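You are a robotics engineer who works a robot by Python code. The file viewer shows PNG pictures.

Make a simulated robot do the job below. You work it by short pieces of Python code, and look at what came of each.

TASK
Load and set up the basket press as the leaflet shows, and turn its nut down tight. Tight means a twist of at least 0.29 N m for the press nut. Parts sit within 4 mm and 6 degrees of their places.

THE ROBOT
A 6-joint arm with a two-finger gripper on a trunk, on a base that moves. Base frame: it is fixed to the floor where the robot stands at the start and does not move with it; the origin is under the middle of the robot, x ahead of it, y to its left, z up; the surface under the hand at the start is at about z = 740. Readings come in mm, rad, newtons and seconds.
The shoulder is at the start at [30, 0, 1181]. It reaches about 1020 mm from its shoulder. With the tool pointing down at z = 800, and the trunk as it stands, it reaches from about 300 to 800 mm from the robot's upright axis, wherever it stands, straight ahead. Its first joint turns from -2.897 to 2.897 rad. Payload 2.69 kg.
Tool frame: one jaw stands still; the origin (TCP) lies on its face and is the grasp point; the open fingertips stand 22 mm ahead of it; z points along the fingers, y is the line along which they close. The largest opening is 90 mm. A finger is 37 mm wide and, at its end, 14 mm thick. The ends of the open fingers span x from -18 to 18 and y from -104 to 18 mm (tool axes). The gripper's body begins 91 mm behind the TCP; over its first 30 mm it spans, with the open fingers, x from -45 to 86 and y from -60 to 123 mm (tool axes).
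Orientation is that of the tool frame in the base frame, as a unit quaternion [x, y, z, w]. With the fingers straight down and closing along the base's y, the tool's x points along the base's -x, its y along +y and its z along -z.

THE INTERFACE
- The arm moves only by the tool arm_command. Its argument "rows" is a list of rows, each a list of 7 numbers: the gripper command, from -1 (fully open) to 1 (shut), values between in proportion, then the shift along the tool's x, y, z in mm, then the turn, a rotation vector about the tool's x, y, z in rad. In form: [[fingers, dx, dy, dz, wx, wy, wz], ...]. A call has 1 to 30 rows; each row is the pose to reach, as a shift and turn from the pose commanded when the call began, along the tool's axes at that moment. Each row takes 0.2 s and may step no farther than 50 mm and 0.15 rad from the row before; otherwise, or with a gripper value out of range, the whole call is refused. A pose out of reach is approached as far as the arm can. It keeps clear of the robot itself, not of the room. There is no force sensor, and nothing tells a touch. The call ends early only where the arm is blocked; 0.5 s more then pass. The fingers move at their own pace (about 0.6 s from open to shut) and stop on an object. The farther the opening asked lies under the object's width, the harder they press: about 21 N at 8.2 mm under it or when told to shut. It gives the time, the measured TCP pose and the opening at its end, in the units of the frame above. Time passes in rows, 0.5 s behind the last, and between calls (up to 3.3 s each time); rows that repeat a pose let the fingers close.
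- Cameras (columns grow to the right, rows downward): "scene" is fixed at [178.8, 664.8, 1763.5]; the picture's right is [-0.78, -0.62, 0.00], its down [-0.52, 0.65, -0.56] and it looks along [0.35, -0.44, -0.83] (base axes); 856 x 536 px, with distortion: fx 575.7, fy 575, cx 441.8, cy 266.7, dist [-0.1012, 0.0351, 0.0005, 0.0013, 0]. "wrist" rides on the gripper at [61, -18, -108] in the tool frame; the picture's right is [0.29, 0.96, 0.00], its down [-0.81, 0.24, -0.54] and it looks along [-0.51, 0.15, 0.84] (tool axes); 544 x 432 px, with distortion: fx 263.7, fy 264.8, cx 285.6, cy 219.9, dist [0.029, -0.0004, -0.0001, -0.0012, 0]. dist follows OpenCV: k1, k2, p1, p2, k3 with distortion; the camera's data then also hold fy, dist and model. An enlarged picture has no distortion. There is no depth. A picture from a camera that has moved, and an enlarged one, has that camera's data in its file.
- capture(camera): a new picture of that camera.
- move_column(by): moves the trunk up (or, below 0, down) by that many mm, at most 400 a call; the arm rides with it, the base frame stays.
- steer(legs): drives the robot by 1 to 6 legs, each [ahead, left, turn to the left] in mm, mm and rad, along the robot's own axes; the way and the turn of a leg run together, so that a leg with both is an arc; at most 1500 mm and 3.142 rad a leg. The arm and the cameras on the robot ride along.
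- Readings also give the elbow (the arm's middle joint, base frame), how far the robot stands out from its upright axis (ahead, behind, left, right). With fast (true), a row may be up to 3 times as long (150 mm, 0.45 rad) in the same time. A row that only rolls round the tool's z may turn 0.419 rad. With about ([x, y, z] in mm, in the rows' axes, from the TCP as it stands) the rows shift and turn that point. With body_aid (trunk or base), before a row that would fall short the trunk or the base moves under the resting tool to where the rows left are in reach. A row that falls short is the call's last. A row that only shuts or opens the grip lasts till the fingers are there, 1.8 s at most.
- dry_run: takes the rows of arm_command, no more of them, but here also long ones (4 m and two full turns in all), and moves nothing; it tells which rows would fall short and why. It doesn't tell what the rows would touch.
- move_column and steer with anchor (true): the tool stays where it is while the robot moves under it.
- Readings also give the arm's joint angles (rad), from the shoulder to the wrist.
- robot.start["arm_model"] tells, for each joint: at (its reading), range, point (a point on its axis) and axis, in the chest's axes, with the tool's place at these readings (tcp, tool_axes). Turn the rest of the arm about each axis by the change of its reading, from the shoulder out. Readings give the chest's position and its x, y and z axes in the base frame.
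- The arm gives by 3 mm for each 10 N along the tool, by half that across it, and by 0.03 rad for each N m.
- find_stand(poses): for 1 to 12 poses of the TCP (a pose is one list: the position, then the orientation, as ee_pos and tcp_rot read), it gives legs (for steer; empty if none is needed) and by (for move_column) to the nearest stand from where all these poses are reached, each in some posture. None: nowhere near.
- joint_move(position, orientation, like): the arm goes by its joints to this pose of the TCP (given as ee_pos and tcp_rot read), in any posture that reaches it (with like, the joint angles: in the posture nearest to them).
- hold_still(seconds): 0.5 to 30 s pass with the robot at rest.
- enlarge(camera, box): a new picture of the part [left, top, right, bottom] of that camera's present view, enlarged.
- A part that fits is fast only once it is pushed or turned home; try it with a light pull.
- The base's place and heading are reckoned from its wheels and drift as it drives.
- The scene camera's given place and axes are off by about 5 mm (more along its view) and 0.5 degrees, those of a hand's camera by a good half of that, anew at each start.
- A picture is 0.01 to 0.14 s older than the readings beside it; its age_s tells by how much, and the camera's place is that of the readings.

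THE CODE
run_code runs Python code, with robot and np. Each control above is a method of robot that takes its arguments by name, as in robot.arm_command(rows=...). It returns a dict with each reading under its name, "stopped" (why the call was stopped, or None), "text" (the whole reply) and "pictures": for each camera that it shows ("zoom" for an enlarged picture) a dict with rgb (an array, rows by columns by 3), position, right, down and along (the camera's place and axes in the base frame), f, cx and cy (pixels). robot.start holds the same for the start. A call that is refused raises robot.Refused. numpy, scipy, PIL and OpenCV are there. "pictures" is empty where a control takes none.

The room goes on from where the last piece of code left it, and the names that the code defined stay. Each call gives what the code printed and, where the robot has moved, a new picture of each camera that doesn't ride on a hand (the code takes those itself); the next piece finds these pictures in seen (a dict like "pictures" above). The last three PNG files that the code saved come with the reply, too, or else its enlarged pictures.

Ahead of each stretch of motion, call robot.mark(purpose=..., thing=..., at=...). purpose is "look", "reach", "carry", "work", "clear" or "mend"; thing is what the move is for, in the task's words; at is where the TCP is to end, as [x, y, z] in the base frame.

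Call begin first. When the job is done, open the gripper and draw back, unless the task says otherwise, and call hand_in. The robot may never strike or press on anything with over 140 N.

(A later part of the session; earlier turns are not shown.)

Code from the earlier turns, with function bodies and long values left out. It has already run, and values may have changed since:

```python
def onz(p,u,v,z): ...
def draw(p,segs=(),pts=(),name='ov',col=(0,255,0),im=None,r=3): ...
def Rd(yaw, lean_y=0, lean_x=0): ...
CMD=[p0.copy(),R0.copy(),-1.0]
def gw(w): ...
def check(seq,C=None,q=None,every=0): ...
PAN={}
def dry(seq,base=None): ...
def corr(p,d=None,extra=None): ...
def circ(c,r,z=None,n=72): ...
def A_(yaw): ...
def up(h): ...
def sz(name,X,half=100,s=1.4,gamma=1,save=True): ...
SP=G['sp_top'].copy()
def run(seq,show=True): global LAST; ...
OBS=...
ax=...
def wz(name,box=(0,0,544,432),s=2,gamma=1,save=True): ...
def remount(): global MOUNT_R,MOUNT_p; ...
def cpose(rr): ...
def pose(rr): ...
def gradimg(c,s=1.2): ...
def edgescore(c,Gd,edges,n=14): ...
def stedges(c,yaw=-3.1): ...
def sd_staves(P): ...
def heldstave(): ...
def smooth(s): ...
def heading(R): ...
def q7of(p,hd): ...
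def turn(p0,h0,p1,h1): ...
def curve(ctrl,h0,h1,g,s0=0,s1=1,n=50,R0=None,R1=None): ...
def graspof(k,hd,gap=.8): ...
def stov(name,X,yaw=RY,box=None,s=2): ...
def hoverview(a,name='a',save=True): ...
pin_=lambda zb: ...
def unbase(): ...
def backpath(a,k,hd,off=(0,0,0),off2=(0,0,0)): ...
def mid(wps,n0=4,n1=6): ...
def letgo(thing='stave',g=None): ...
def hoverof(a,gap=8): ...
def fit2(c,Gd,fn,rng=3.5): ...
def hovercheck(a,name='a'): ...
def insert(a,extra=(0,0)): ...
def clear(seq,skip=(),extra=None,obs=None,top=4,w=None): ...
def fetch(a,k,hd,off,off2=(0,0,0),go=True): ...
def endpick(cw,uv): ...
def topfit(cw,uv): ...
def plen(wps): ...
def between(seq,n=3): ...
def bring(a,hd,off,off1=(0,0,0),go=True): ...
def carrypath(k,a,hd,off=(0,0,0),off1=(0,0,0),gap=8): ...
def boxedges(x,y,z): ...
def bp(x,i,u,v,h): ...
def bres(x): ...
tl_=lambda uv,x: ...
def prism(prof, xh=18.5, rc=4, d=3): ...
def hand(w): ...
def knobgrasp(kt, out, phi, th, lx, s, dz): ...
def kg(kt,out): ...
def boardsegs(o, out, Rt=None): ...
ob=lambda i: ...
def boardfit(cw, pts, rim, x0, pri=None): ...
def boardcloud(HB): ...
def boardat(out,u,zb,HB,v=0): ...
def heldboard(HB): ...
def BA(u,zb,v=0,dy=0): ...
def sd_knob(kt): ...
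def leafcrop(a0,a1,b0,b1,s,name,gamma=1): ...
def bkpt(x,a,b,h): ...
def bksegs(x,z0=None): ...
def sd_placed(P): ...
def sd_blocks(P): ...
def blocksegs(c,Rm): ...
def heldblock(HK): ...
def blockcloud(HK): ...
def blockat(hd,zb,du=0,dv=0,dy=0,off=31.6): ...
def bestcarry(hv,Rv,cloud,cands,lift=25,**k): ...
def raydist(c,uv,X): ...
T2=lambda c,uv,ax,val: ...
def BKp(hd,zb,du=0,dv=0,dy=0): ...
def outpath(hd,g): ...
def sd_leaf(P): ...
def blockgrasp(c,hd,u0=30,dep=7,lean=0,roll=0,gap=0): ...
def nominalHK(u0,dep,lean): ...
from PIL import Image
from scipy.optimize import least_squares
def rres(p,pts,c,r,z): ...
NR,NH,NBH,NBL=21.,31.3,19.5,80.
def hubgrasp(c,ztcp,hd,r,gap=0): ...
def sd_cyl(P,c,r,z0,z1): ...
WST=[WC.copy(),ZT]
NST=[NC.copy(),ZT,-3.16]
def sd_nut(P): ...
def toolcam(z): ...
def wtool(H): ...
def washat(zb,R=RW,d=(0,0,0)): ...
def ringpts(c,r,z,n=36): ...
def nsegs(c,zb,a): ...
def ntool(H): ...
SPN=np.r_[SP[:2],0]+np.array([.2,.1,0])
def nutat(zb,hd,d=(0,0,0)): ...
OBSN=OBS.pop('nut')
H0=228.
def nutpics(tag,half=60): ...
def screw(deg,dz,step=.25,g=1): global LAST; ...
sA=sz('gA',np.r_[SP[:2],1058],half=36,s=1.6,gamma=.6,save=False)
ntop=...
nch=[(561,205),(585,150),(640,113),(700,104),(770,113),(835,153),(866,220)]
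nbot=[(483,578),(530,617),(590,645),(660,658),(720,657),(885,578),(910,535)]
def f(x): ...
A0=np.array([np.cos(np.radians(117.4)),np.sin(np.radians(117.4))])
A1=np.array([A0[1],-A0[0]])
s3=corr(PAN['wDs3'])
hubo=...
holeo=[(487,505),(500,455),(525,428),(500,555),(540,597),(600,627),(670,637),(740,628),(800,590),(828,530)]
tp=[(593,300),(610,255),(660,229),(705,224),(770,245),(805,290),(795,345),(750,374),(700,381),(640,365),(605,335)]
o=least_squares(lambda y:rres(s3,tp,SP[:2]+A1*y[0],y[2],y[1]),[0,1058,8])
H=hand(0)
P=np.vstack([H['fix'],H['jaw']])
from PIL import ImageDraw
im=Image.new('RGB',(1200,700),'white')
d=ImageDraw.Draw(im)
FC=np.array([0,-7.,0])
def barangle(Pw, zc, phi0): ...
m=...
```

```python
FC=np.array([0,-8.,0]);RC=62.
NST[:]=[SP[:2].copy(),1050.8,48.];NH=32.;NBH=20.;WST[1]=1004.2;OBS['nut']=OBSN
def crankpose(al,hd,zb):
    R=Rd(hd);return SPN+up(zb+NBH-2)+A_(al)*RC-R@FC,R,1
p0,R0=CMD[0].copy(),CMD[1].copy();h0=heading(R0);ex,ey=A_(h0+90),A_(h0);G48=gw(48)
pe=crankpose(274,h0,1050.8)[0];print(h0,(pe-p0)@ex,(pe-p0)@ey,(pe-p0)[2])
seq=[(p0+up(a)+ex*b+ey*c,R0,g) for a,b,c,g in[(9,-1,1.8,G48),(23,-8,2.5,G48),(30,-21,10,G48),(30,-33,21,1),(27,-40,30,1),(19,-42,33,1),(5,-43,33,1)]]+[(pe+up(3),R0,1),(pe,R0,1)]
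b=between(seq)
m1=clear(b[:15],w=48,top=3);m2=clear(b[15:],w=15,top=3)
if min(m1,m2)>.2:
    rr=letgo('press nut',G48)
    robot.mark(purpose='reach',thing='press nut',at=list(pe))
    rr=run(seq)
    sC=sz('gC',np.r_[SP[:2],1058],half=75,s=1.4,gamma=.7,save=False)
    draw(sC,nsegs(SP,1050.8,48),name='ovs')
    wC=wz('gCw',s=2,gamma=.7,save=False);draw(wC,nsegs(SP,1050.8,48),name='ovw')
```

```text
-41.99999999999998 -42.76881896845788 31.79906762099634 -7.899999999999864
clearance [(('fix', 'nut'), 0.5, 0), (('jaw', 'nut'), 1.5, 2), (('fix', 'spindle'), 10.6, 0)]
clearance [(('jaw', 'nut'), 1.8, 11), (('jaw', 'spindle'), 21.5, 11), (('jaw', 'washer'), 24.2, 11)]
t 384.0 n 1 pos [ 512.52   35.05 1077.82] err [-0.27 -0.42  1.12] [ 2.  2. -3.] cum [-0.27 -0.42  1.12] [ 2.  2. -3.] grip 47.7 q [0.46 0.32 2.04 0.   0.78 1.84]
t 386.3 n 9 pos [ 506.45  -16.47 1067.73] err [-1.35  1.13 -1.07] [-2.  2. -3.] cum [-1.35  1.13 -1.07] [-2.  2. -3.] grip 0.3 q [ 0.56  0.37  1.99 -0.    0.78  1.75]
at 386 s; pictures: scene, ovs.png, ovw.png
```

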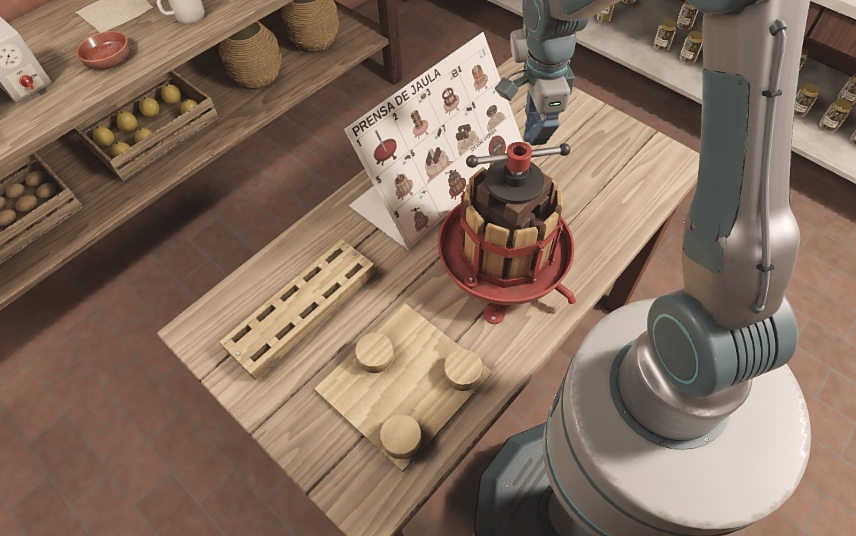

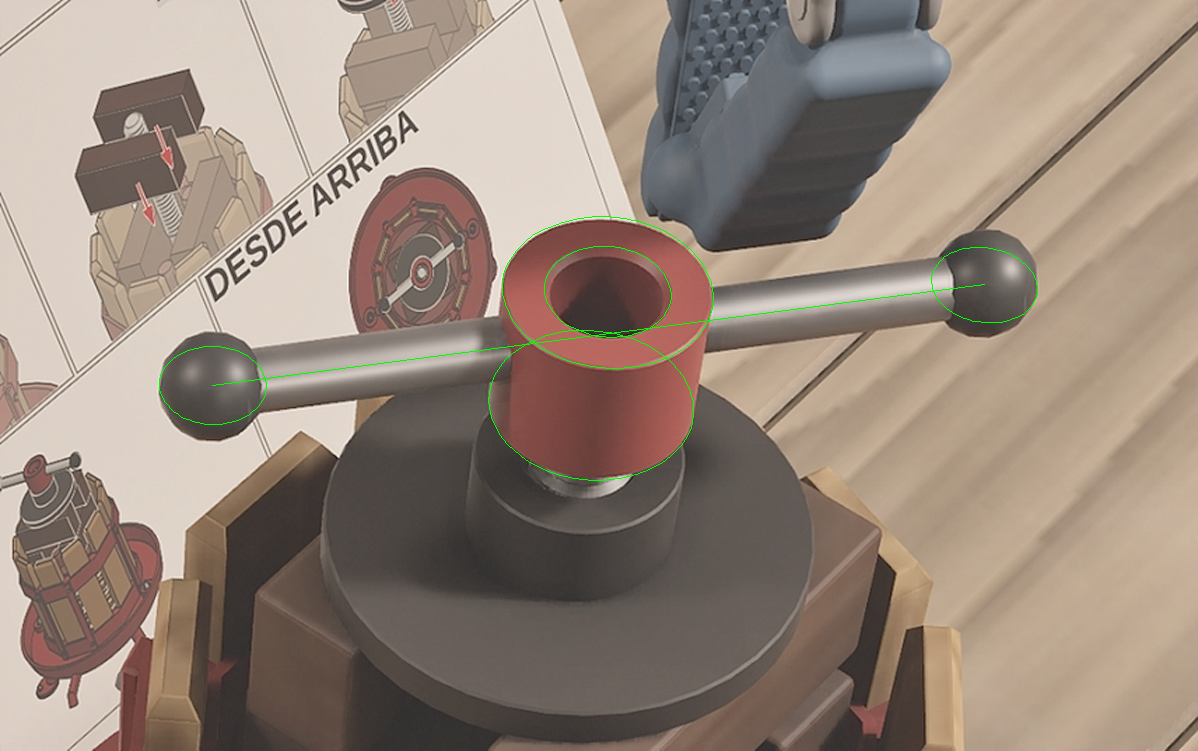

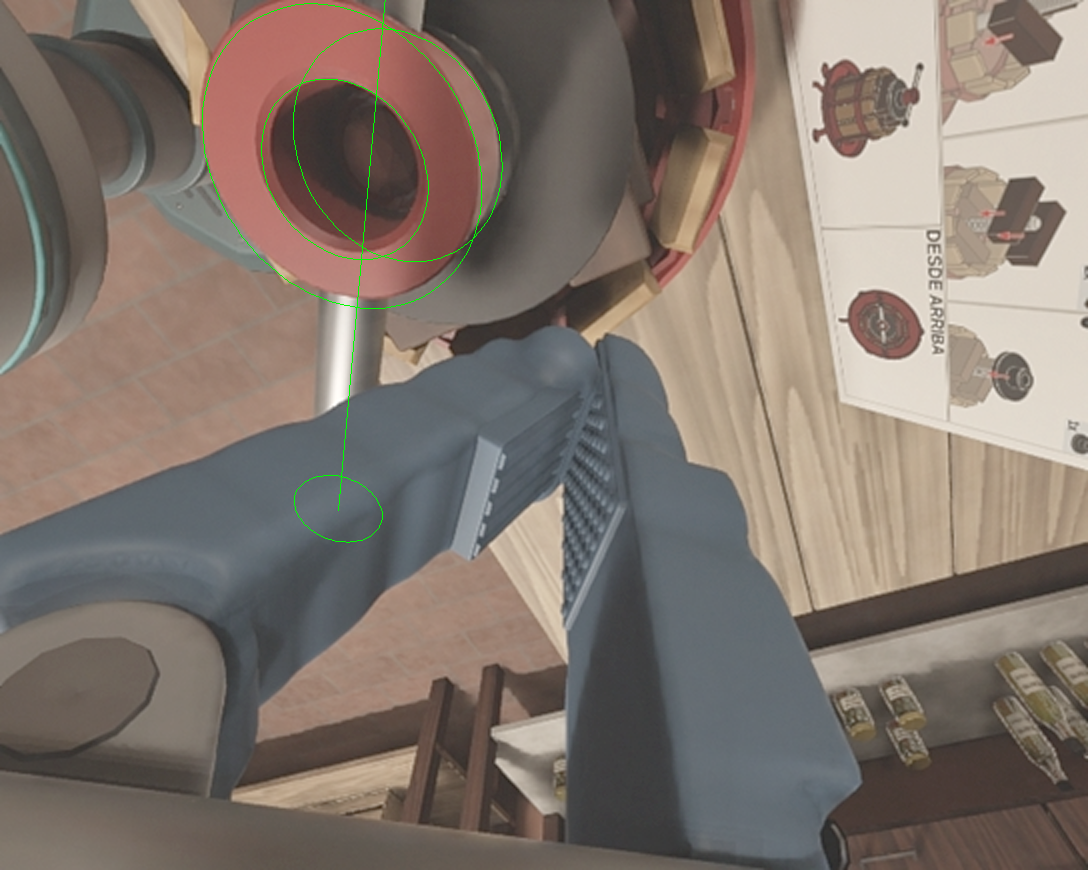

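```python
def crankseq(al0,hd0,zb0,steps,dh,lead=0,pitch=4.):
    cs=np.cumsum(steps);out=[]
    for c in cs: out.append(crankpose(al0-c,hd0+dh*c/cs[-1],zb0-max(c-lead,0)/360*pitch))
    return out,(al0-cs[-1],hd0+dh,zb0-(cs[-1]-lead)/360*pitch)
steps=[7,10,16,22]+[25]*23+[20,14,8]
seq,CK=crankseq(274,-42,1050.8,steps,132,lead=14);print(CK)
check(seq);m=clear(between(seq),skip=('nut',),top=4,w=0);print(dry(seq))
if m>5:
    robot.mark(purpose='work',thing='press nut',at=list(seq[-1][0]))
    rr=run(seq)
    p,R,_=seq[-1];phi=barangle(P@R.T+p,CK[2]+NBH,CK[0]-30);print(phi)
    sD=sz('gD',np.r_[SP[:2],1058],half=75,s=1.4,gamma=.7,save=False)
    draw(sD,nsegs(SP,CK[2],phi[0]),name='ovs')
    sD2=sz('gD2',np.r_[SP[:2],1058],half=36,s=1.6,gamma=.6,save=True)
```

```text
(np.int64(-398), 90, np.float64(1043.4888888888888))
n 30 ik err 0.0000 max dq [0.07 0.05 0.08 0.   0.03 0.14] qmin [ 0.28  0.19  1.9  -0.    0.66 -0.45] qmax [ 0.59  0.43  2.29 -0.    0.81  1.71] end [ 0.46  0.42  1.94 -0.    0.79 -0.45]
clearance [(('fix', 'washer'), 15.4, 58), (('fix', 'spindle'), 19.4, 58), (('jaw', 'spindle'), 25.2, 76), (('jaw', 'washer'), 26.0, 81)]
every row is in reach
t 392.7 n 30 pos [ 546.09   18.46 1060.2 ] err [-0.29 -0.98 -1.29] [ 5. -5.  2.] cum [-0.29 -0.98 -1.29] [ 5. -5.  2.] grip 0.3 q [ 0.46  0.41  1.94  0.01  0.78 -0.47]
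(np.float64(-426.34058619866374), 'bar', np.float64(68.6093148184591))
at 393 s; pictures: scene, ovs.png, gD2.png
```

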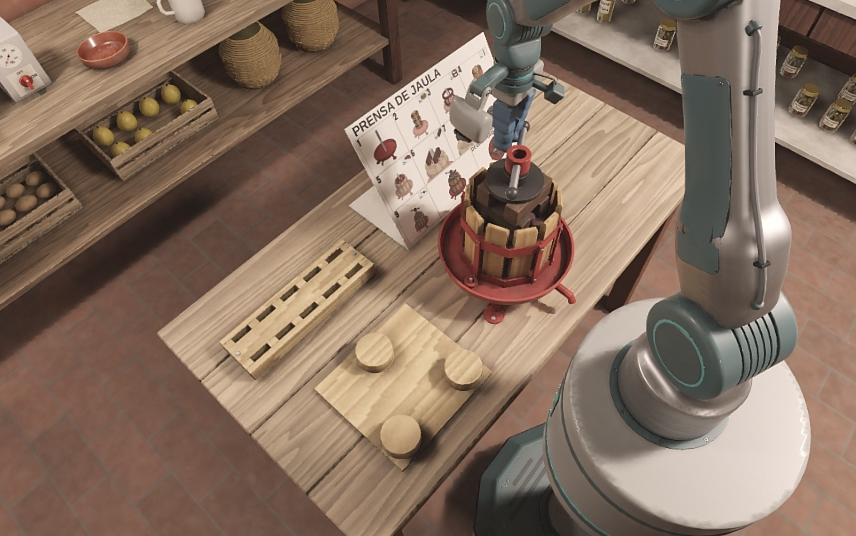

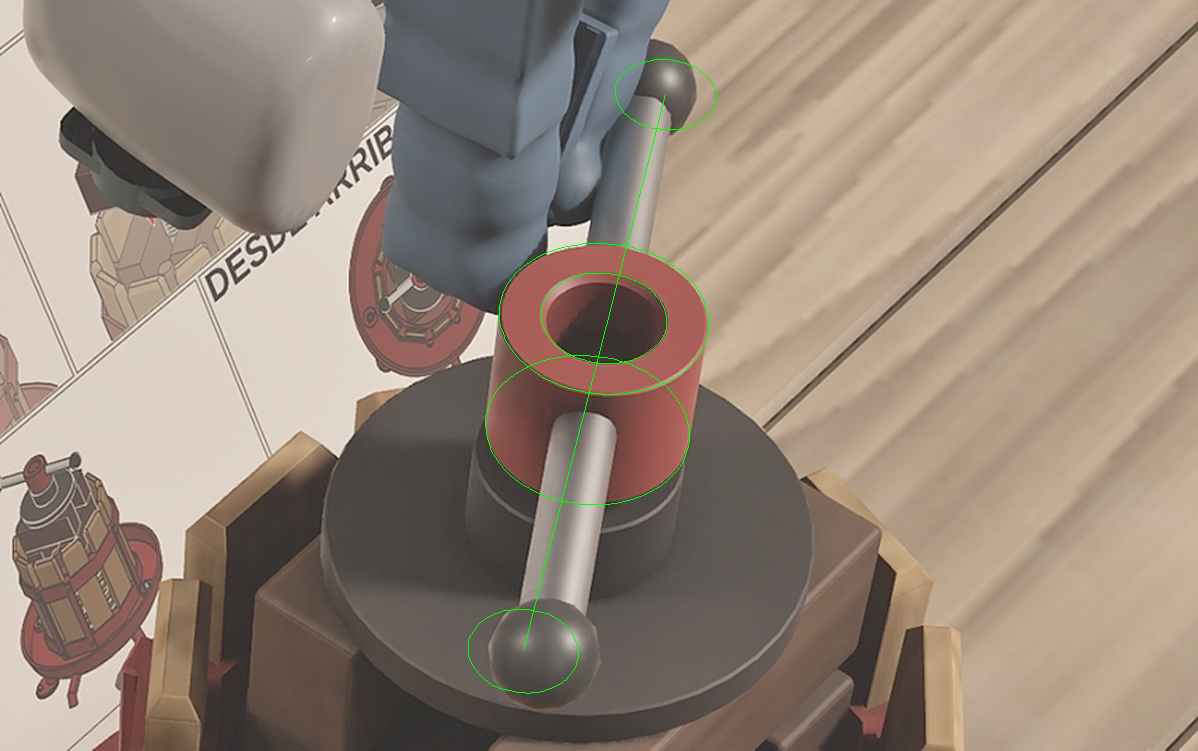

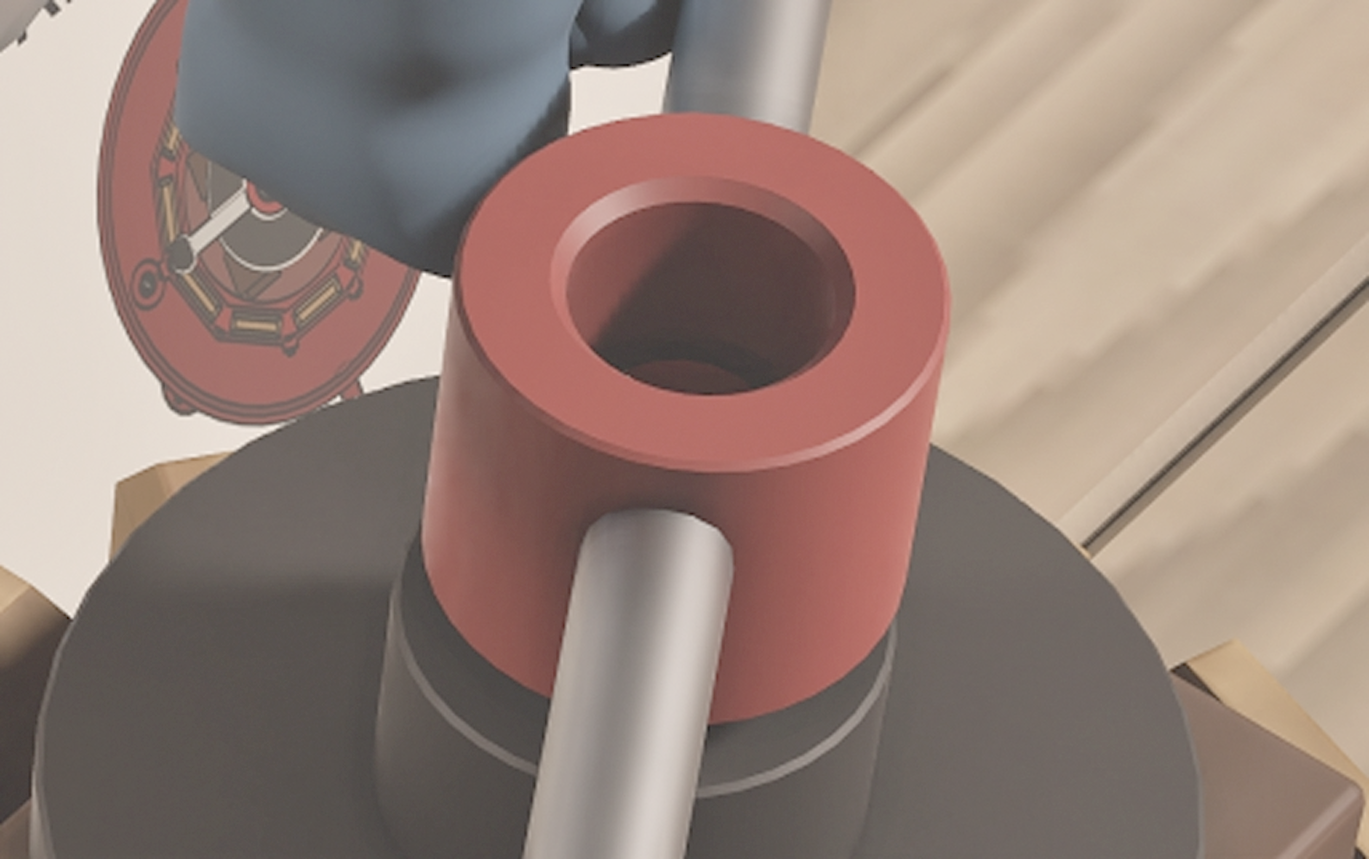

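```python
wE=wz('gEw',s=2,gamma=.6,save=False)
draw(wE,nsegs(SP,CK[2],-423.5)[:3]+[circ(SP[:2]+A1*.9,52,1013.6),circ(SP[:2]+A1*.9,22,1035.5)],name='ovw')
for nm in('gAw','gBw'):
    zz=corr(PAN[nm]);im=Image.fromarray(zz['rgb']).crop((330,100,720,520)).resize((1170,1260),Image.BICUBIC)
    a=np.array(im).astype(float);a=np.clip((a-50)*2.2,0,255).astype('u1');Image.fromarray(a).save(nm+'_c.png')
```

```text
at 393 s; pictures: ovw.png, gAw_c.png, gBw_c.png
```

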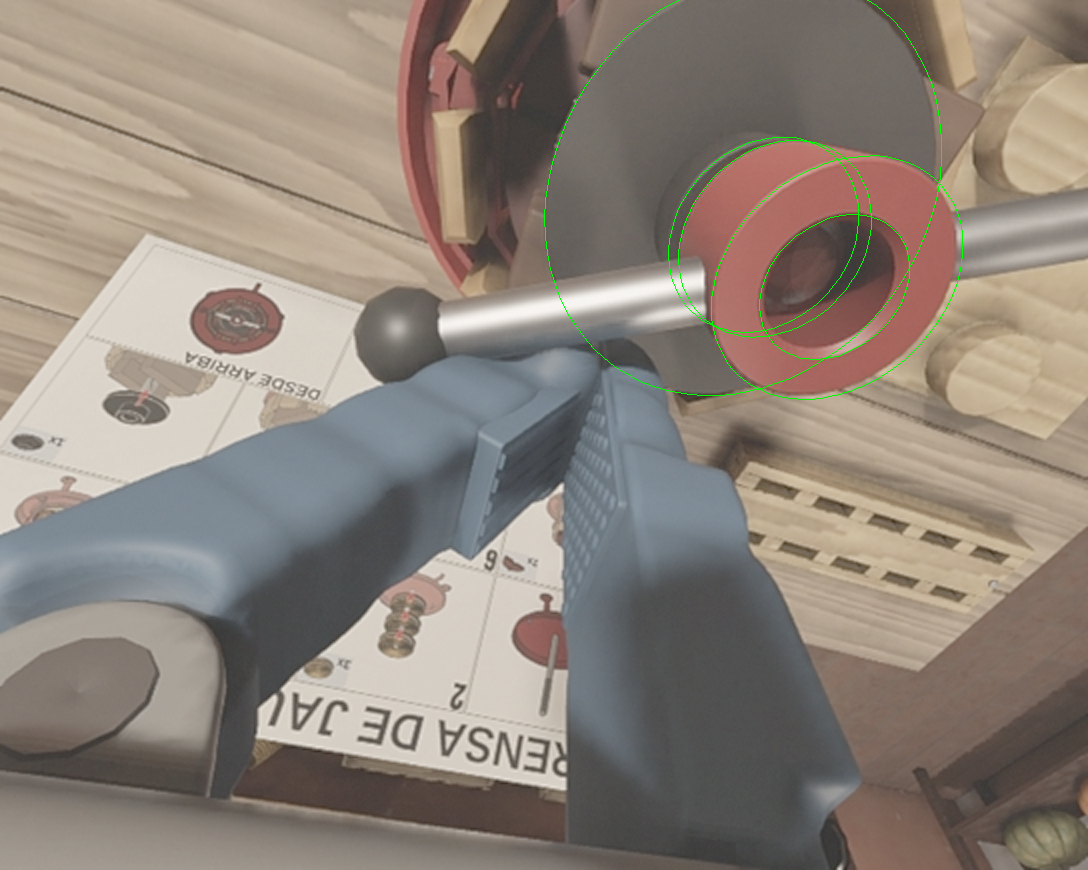

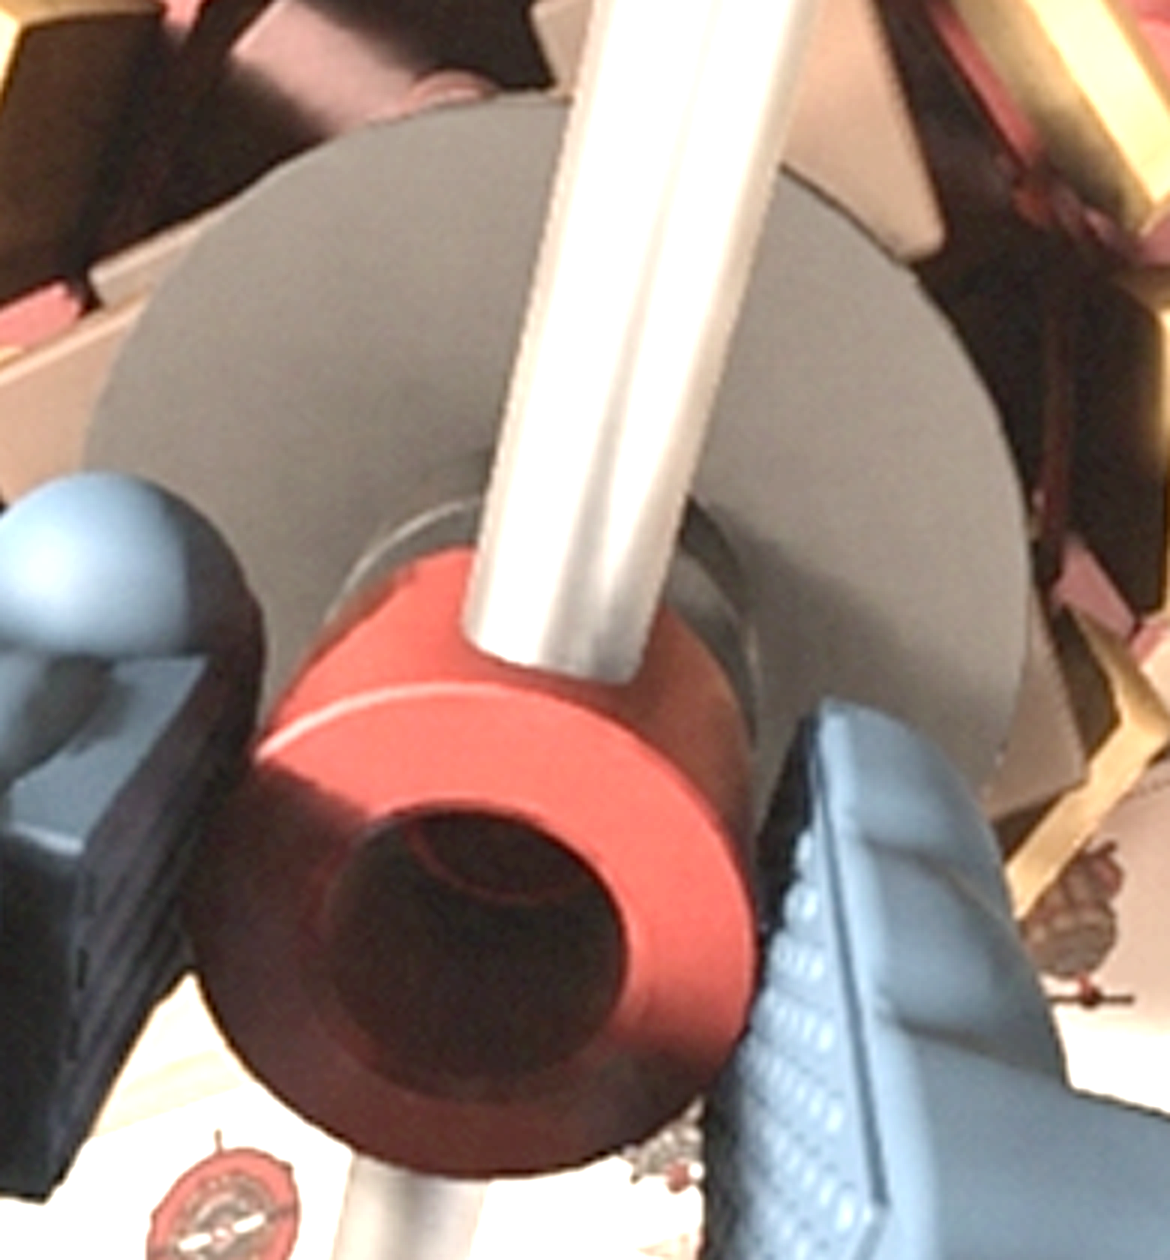

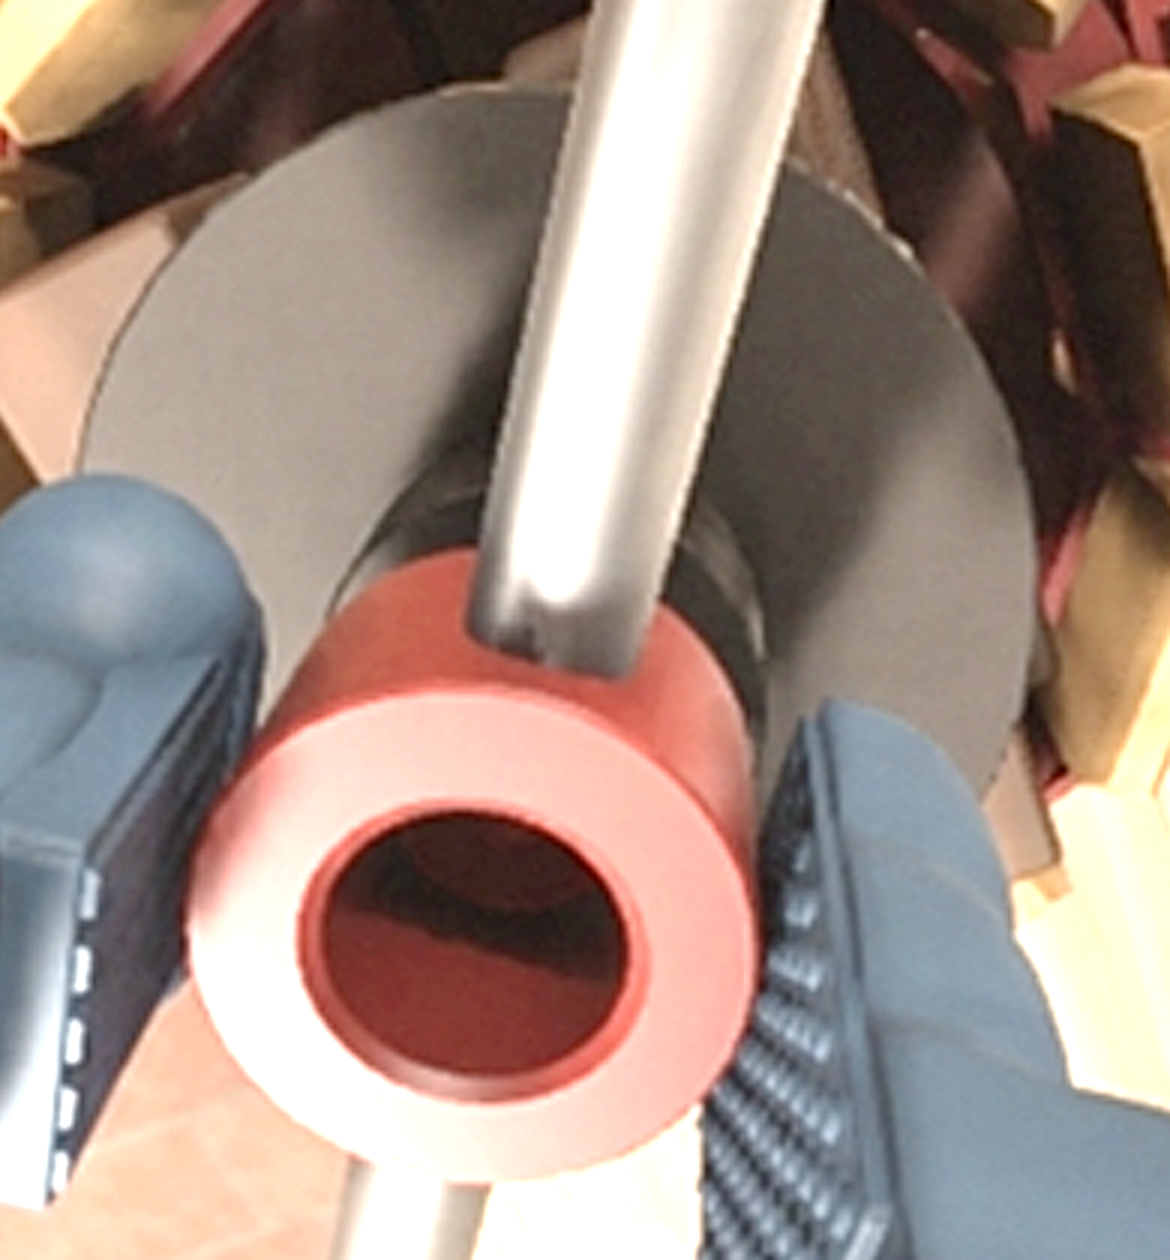

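```python
cv_=lambda L:[((x+.5)/3-.5+330,(y+.5)/3-.5+100) for x,y in L]
dA=cv_([(85,455),(110,365),(150,295),(230,203),(300,152),(400,114),(500,96),(560,96),(790,172),(905,262),(965,365),(1015,480),(1031,590),(1025,690),(995,785)])
dB=cv_([(80,460),(100,372),(160,270),(250,180),(330,128),(430,93),(510,86),(570,92),(800,168),(900,250),(970,350),(1020,460),(1038,580),(1030,680),(995,785)])
dD=[(206,150),(222,80),(250,25),(750,10),(790,70),(818,150),(827,230),(820,295),(795,360)]
V=[(toolcam(corr(PAN['gAw'])),dA,48,0),(toolcam(corr(PAN['gBw'])),dB,-42,-1),(toolcam(corr(PAN['nD'])),dD,228,2)]
def f(x):
    r=[]
    for cam,pts,hd,dz in V:
        o=Rd(hd).T@np.r_[x[:2],0];r+=rres(cam,pts,o[:2]+x[2:4],51.6,x[4]+dz)
    return r
o=least_squares(f,[0,0,.3,-20.5,65]);print(o.x.round(2),np.std(o.fun),'lateral',o.x[:2]@A1,'along view',o.x[:2]@A0)
print('disc top below nut top',o.x[4]+5.1,'-> disc top z',1083.62-(o.x[4]+5.1))
# precise edges of the nut in the last scene zoom
ntop=[(456,280),(475,205),(540,150),(620,120),(700,112),(790,127),(870,167),(930,230),(950,290),(935,370),(880,432),(800,464),(730,472),(640,459),(560,424),(490,365)]
nch=[(550,265),(570,220),(630,183),(690,175),(760,184),(820,219),(856,285),(840,340),(780,384),(710,395),(630,378),(570,330)]
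nbot=[(423,545),(440,605),(490,657),(550,694),(712,724),(780,712),(840,680),(885,630)]
wch=[(403,645),(440,703),(490,744),(530,763),(700,785),(770,776),(830,741),(875,690)]
def f(y): c=SP[:2]+A1*y[0];return rres(sD2,ntop,c,y[1],y[2])+rres(sD2,nch,c,y[3],y[4])+rres(sD2,nbot,c,y[1],y[5])
o2=least_squares(f,[0,21,1075,13,1075.5,1044]);print(o2.x.round(2),np.std(o2.fun))
for off in(-.5,0,.5):
    o3=least_squares(lambda y:rres(sD2,wch,SP[:2]+A1*.96+A0*off,21.4,y[0]),[1035]);print(off,o3.x.round(2),np.std(o3.fun))
```

```text
[  0.71  -0.03   1.15 -20.58  64.  ] 0.2688303445380904 lateral 0.6194760971604514 along view -0.35331116277064745
disc top below nut top 69.10259223462478 -> disc top z 1014.5174077653751
[  -0.05   20.94 1075.01   12.93 1075.67 1044.09] 0.2093230022677604
-0.5 [1035.39] 0.28302289265950786
0 [1035.93] 0.2794223029801438
0.5 [1036.47] 0.27591042841282176
at 393 s; pictures: none, as the robot has not moved
```

```python
steps=[7,12,20]+[24]*23+[14,7,2.5]
seq,CK2=crankseq(CK[0],CK[1],CK[2],steps,40,lead=0);print(CK2)
check(seq);m=clear(between(seq),skip=('nut',),top=4,w=0)
if m>5:
    robot.mark(purpose='work',thing='press nut',at=list(seq[-1][0]))
    rr=run(seq);CK=CK2
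    p,R,_=seq[-1];phi=barangle(P@R.T+p,CK[2]+NBH,CK[0]-30);print(phi,phi[0]%360)
    sF=sz('gF',np.r_[SP[:2],1058],half=75,s=1.4,gamma=.7,save=False)
    draw(sF,nsegs(SP,CK[2],phi[0]),name='ovs')
    sF2=sz('gF2',np.r_[SP[:2],1058],half=36,s=1.6,gamma=.6,save=True)
    wF=wz('gFw',s=2,gamma=.6,save=False);draw(wF,nsegs(SP,CK[2],phi[0]),name='ovw')
```

```text
(np.float64(-1012.5), 130, np.float64(1036.661111111111))
n 29 ik err 0.0000 max dq [0.07 0.05 0.08 0.01 0.03 0.08] qmin [ 0.29  0.18  1.95 -0.    0.63 -1.1 ] qmax [ 0.58  0.42  2.32 -0.    0.78 -0.48] end [ 0.29  0.31  2.14 -0.    0.69 -0.99]
clearance [(('fix', 'washer'), 12.6, 57), (('fix', 'spindle'), 19.5, 13), (('jaw', 'washer'), 21.6, 64), (('jaw', 'spindle'), 22.0, 76)]
t 398.8 n 29 pos [ 516.78  114.77 1055.13] err [0.66 1.75 0.47] [ 4. -1. -4.] cum [0.66 1.75 0.47] [ 4. -1. -4.] grip 0.3 q [ 0.3   0.3   2.14  0.01  0.69 -0.99]
(np.float64(-1042.2774438820247), 'bar', np.float64(42.93022913381464)) 37.72255611797527
at 399 s; pictures: scene, ovs.png, gF2.png, ovw.png
```

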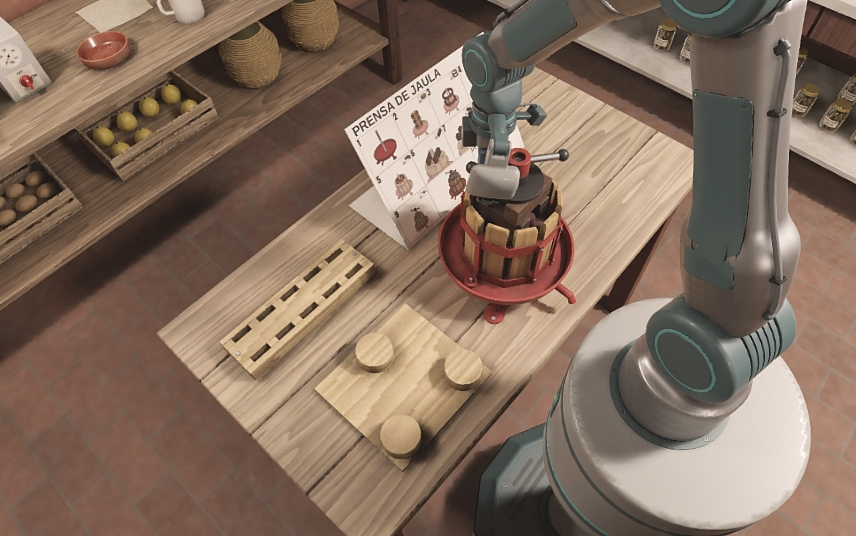

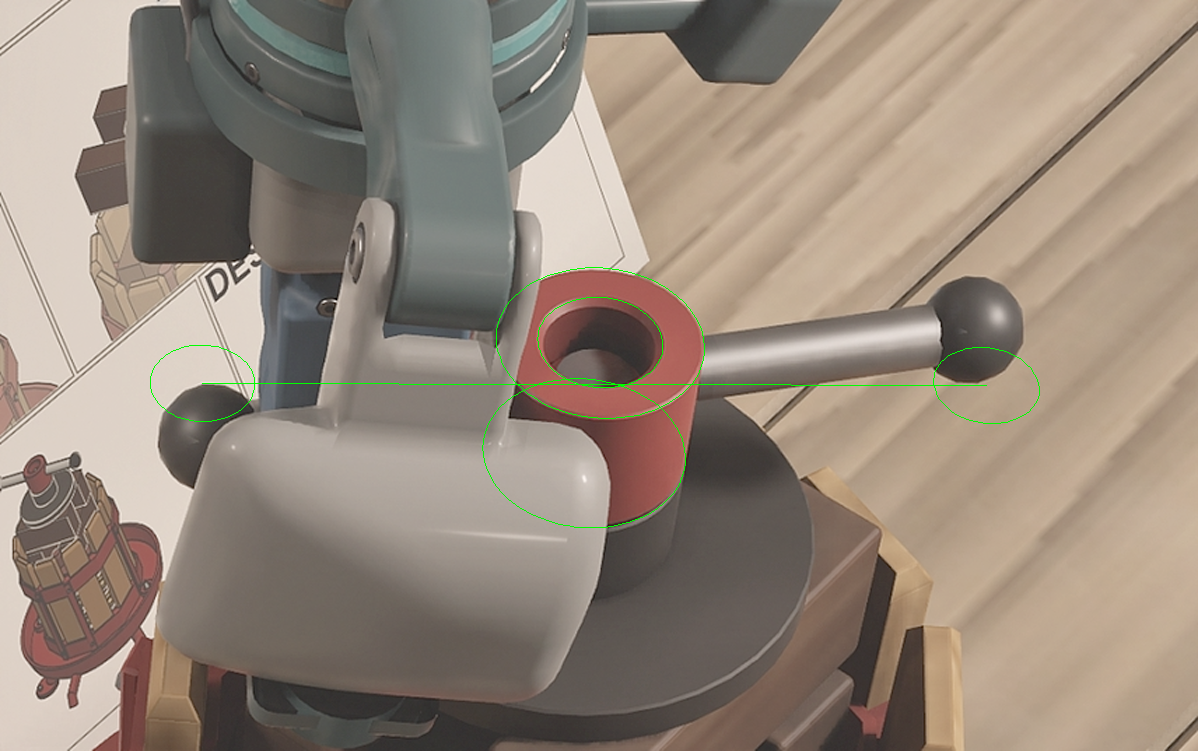

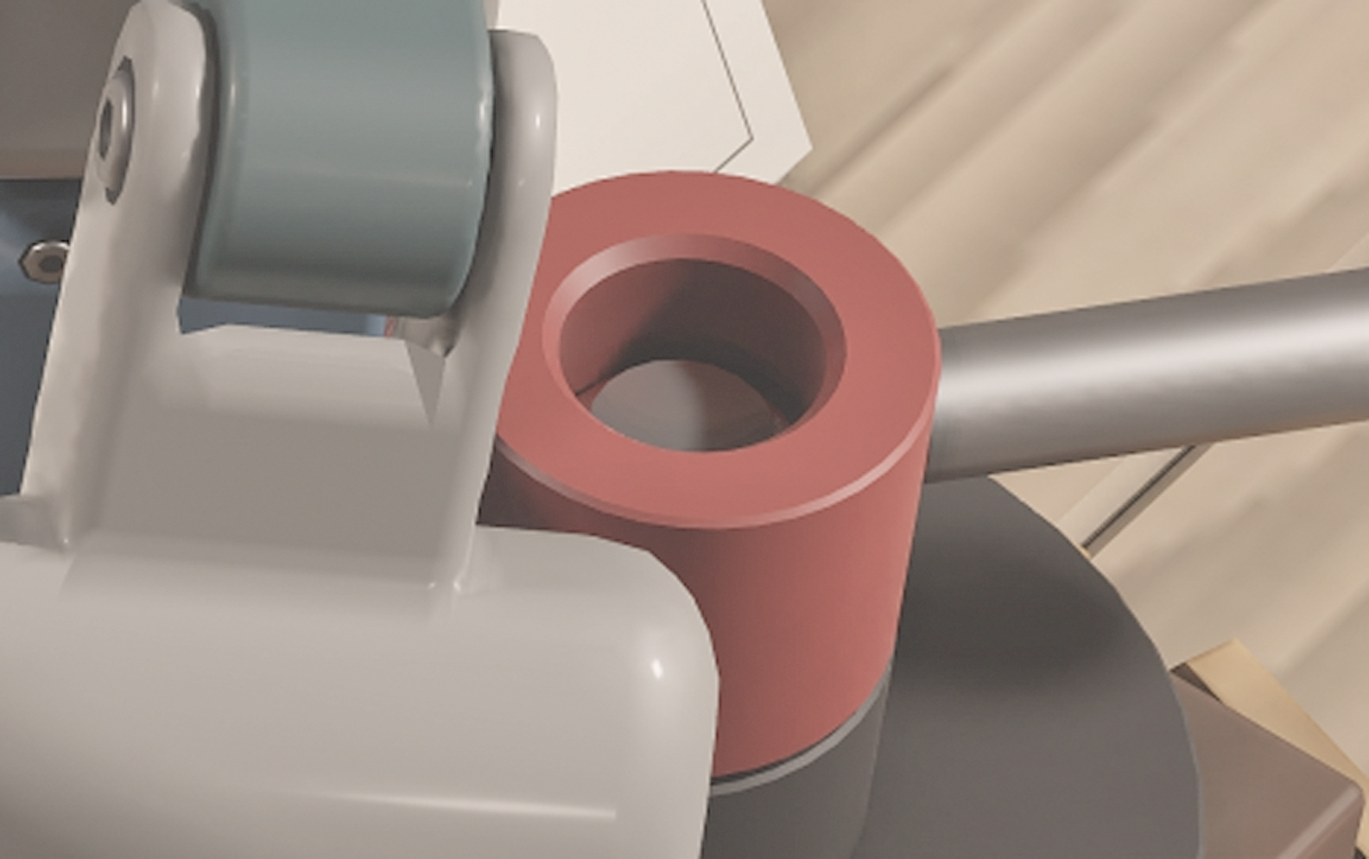

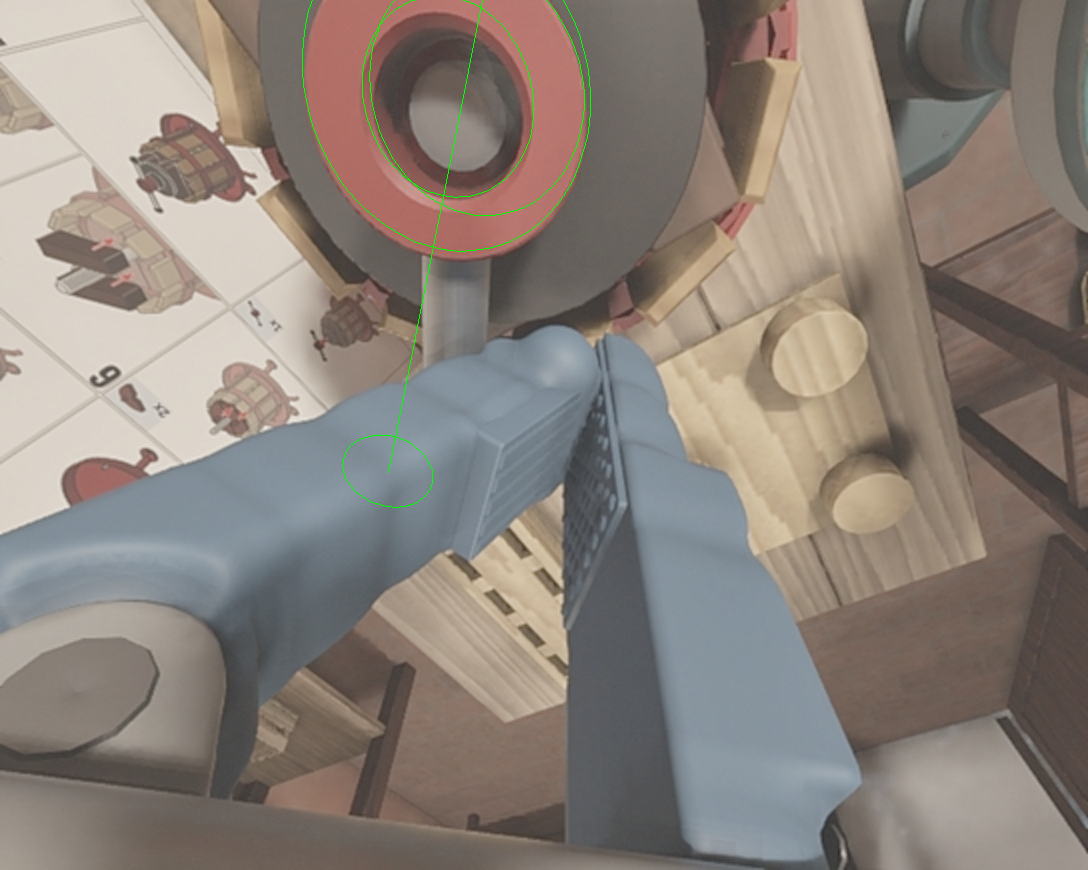

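```python
zb=1036.9
a,b=onz(sF,976,330,zb+NBH),onz(sF,213,437,zb+NBH);phiF=np.degrees(np.arctan2(*(b-a)[1::-1]));print(a,b,phiF)
NST[:]=[SP[:2].copy(),zb,phiF];HG=phiF+90+8;G52=gw(52)
p0,R0=CMD[0].copy(),CMD[1].copy();h0=heading(R0);ex,ey=A_(h0+90),A_(h0)
pg,Rg,_=nutat(zb,HG);print(h0,HG,(pg-p0)@ex,(pg-p0)@ey,(pg-p0)[2]);eg=A_(HG)
seq=[(p0+up(10)+ey*3,Rd(h0),1),(p0+up(26)+ey*2.5+ex*3,Rd(h0+1),1),(p0+up(36)+ex*13-ey*1,Rd(h0+(HG-h0)*.2),1),
     (p0+up(40)+ex*28-ey*6,Rd(h0+(HG-h0)*.45),G52),(p0+up(40)+ex*43-ey*10,Rd(h0+(HG-h0)*.7),G52),
     (pg+up(30)+eg*4.5-ex*3,Rd(h0+(HG-h0)*.92),G52),(pg+up(23)+eg*4,Rg,G52),(pg+up(12)+eg*3,Rg,G52),(pg+up(3)+eg*1.5,Rg,G52),(pg+eg*.5,Rg,G52)]
b_=between(seq)
m1=clear(b_[3:9],w=0,top=3);m2=min(clear(b_[7:18],w=w,top=2) for w in(0,25,52));m3=clear(b_[18:],w=52,top=3)
if min(m2,m3)>.2:
    robot.mark(purpose='reach',thing='press nut',at=list(pg))
    rr=run(seq)
    if not rr['stopped'] and abs(pose(rr)[0][2]-pg[2])<2.5:
        rr=run([(pg,Rg,1)])
    z,s=nutpics('G2');wG=wz('g2w',s=2,gamma=.7)
```

```text
[ 443.85  -11.27 1056.9 ] [ 549.87  109.35 1056.9 ] 48.686563263538424
130.0 146.68656326353843 60.679731168263 -16.618164188199625 8.83888888888896
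clearance [(('jaw', 'nut'), 2.0, 0), (('fix', 'nut'), 17.2, 0), (('jaw', 'spindle'), 31.2, 0)]
clearance [(('fix', 'nut'), 4.2, 9), (('jaw', 'nut'), 13.7, 10)]
clearance [(('fix', 'nut'), 4.2, 9), (('jaw', 'nut'), 7.5, 0)]
clearance [(('fix', 'nut'), 4.2, 9), (('jaw', 'nut'), 13.8, 10)]
clearance [(('fix', 'nut'), 0.2, 11), (('jaw', 'nut'), 4.2, 5), (('fix', 'washer'), 5.8, 11)]
at 399 s; pictures: none, as the robot has not moved
```

```python
robot.mark(purpose='reach',thing='press nut',at=list(pg))
rr=run(seq)
if not rr['stopped'] and abs(pose(rr)[0][2]-pg[2])<3:
    rr=run([(pg,Rg,1)])
z,s=nutpics('G2');wG=wz('g2w',s=2,gamma=.7)
```

```text
t 401.4 n 10 pos [ 480.82   61.31 1063.62] err [ 0.92 -0.25  0.12] [ 2.  3. -3.] cum [ 0.92 -0.25  0.12] [ 2.  3. -3.] grip 51.6 q [ 0.44  0.26  2.18 -0.    0.7  -1.42]
t 402.4 n 1 pos [ 481.62   61.65 1062.84] err [ 1.31  0.37 -0.66] [ 2.  2. -1.] cum [ 1.31  0.37 -0.66] [ 2.  2. -1.] grip 41.3 q [ 0.44  0.26  2.18  0.    0.7  -1.43]
at 402 s; pictures: scene, ovw.png, ovs.png, g2w.png
```

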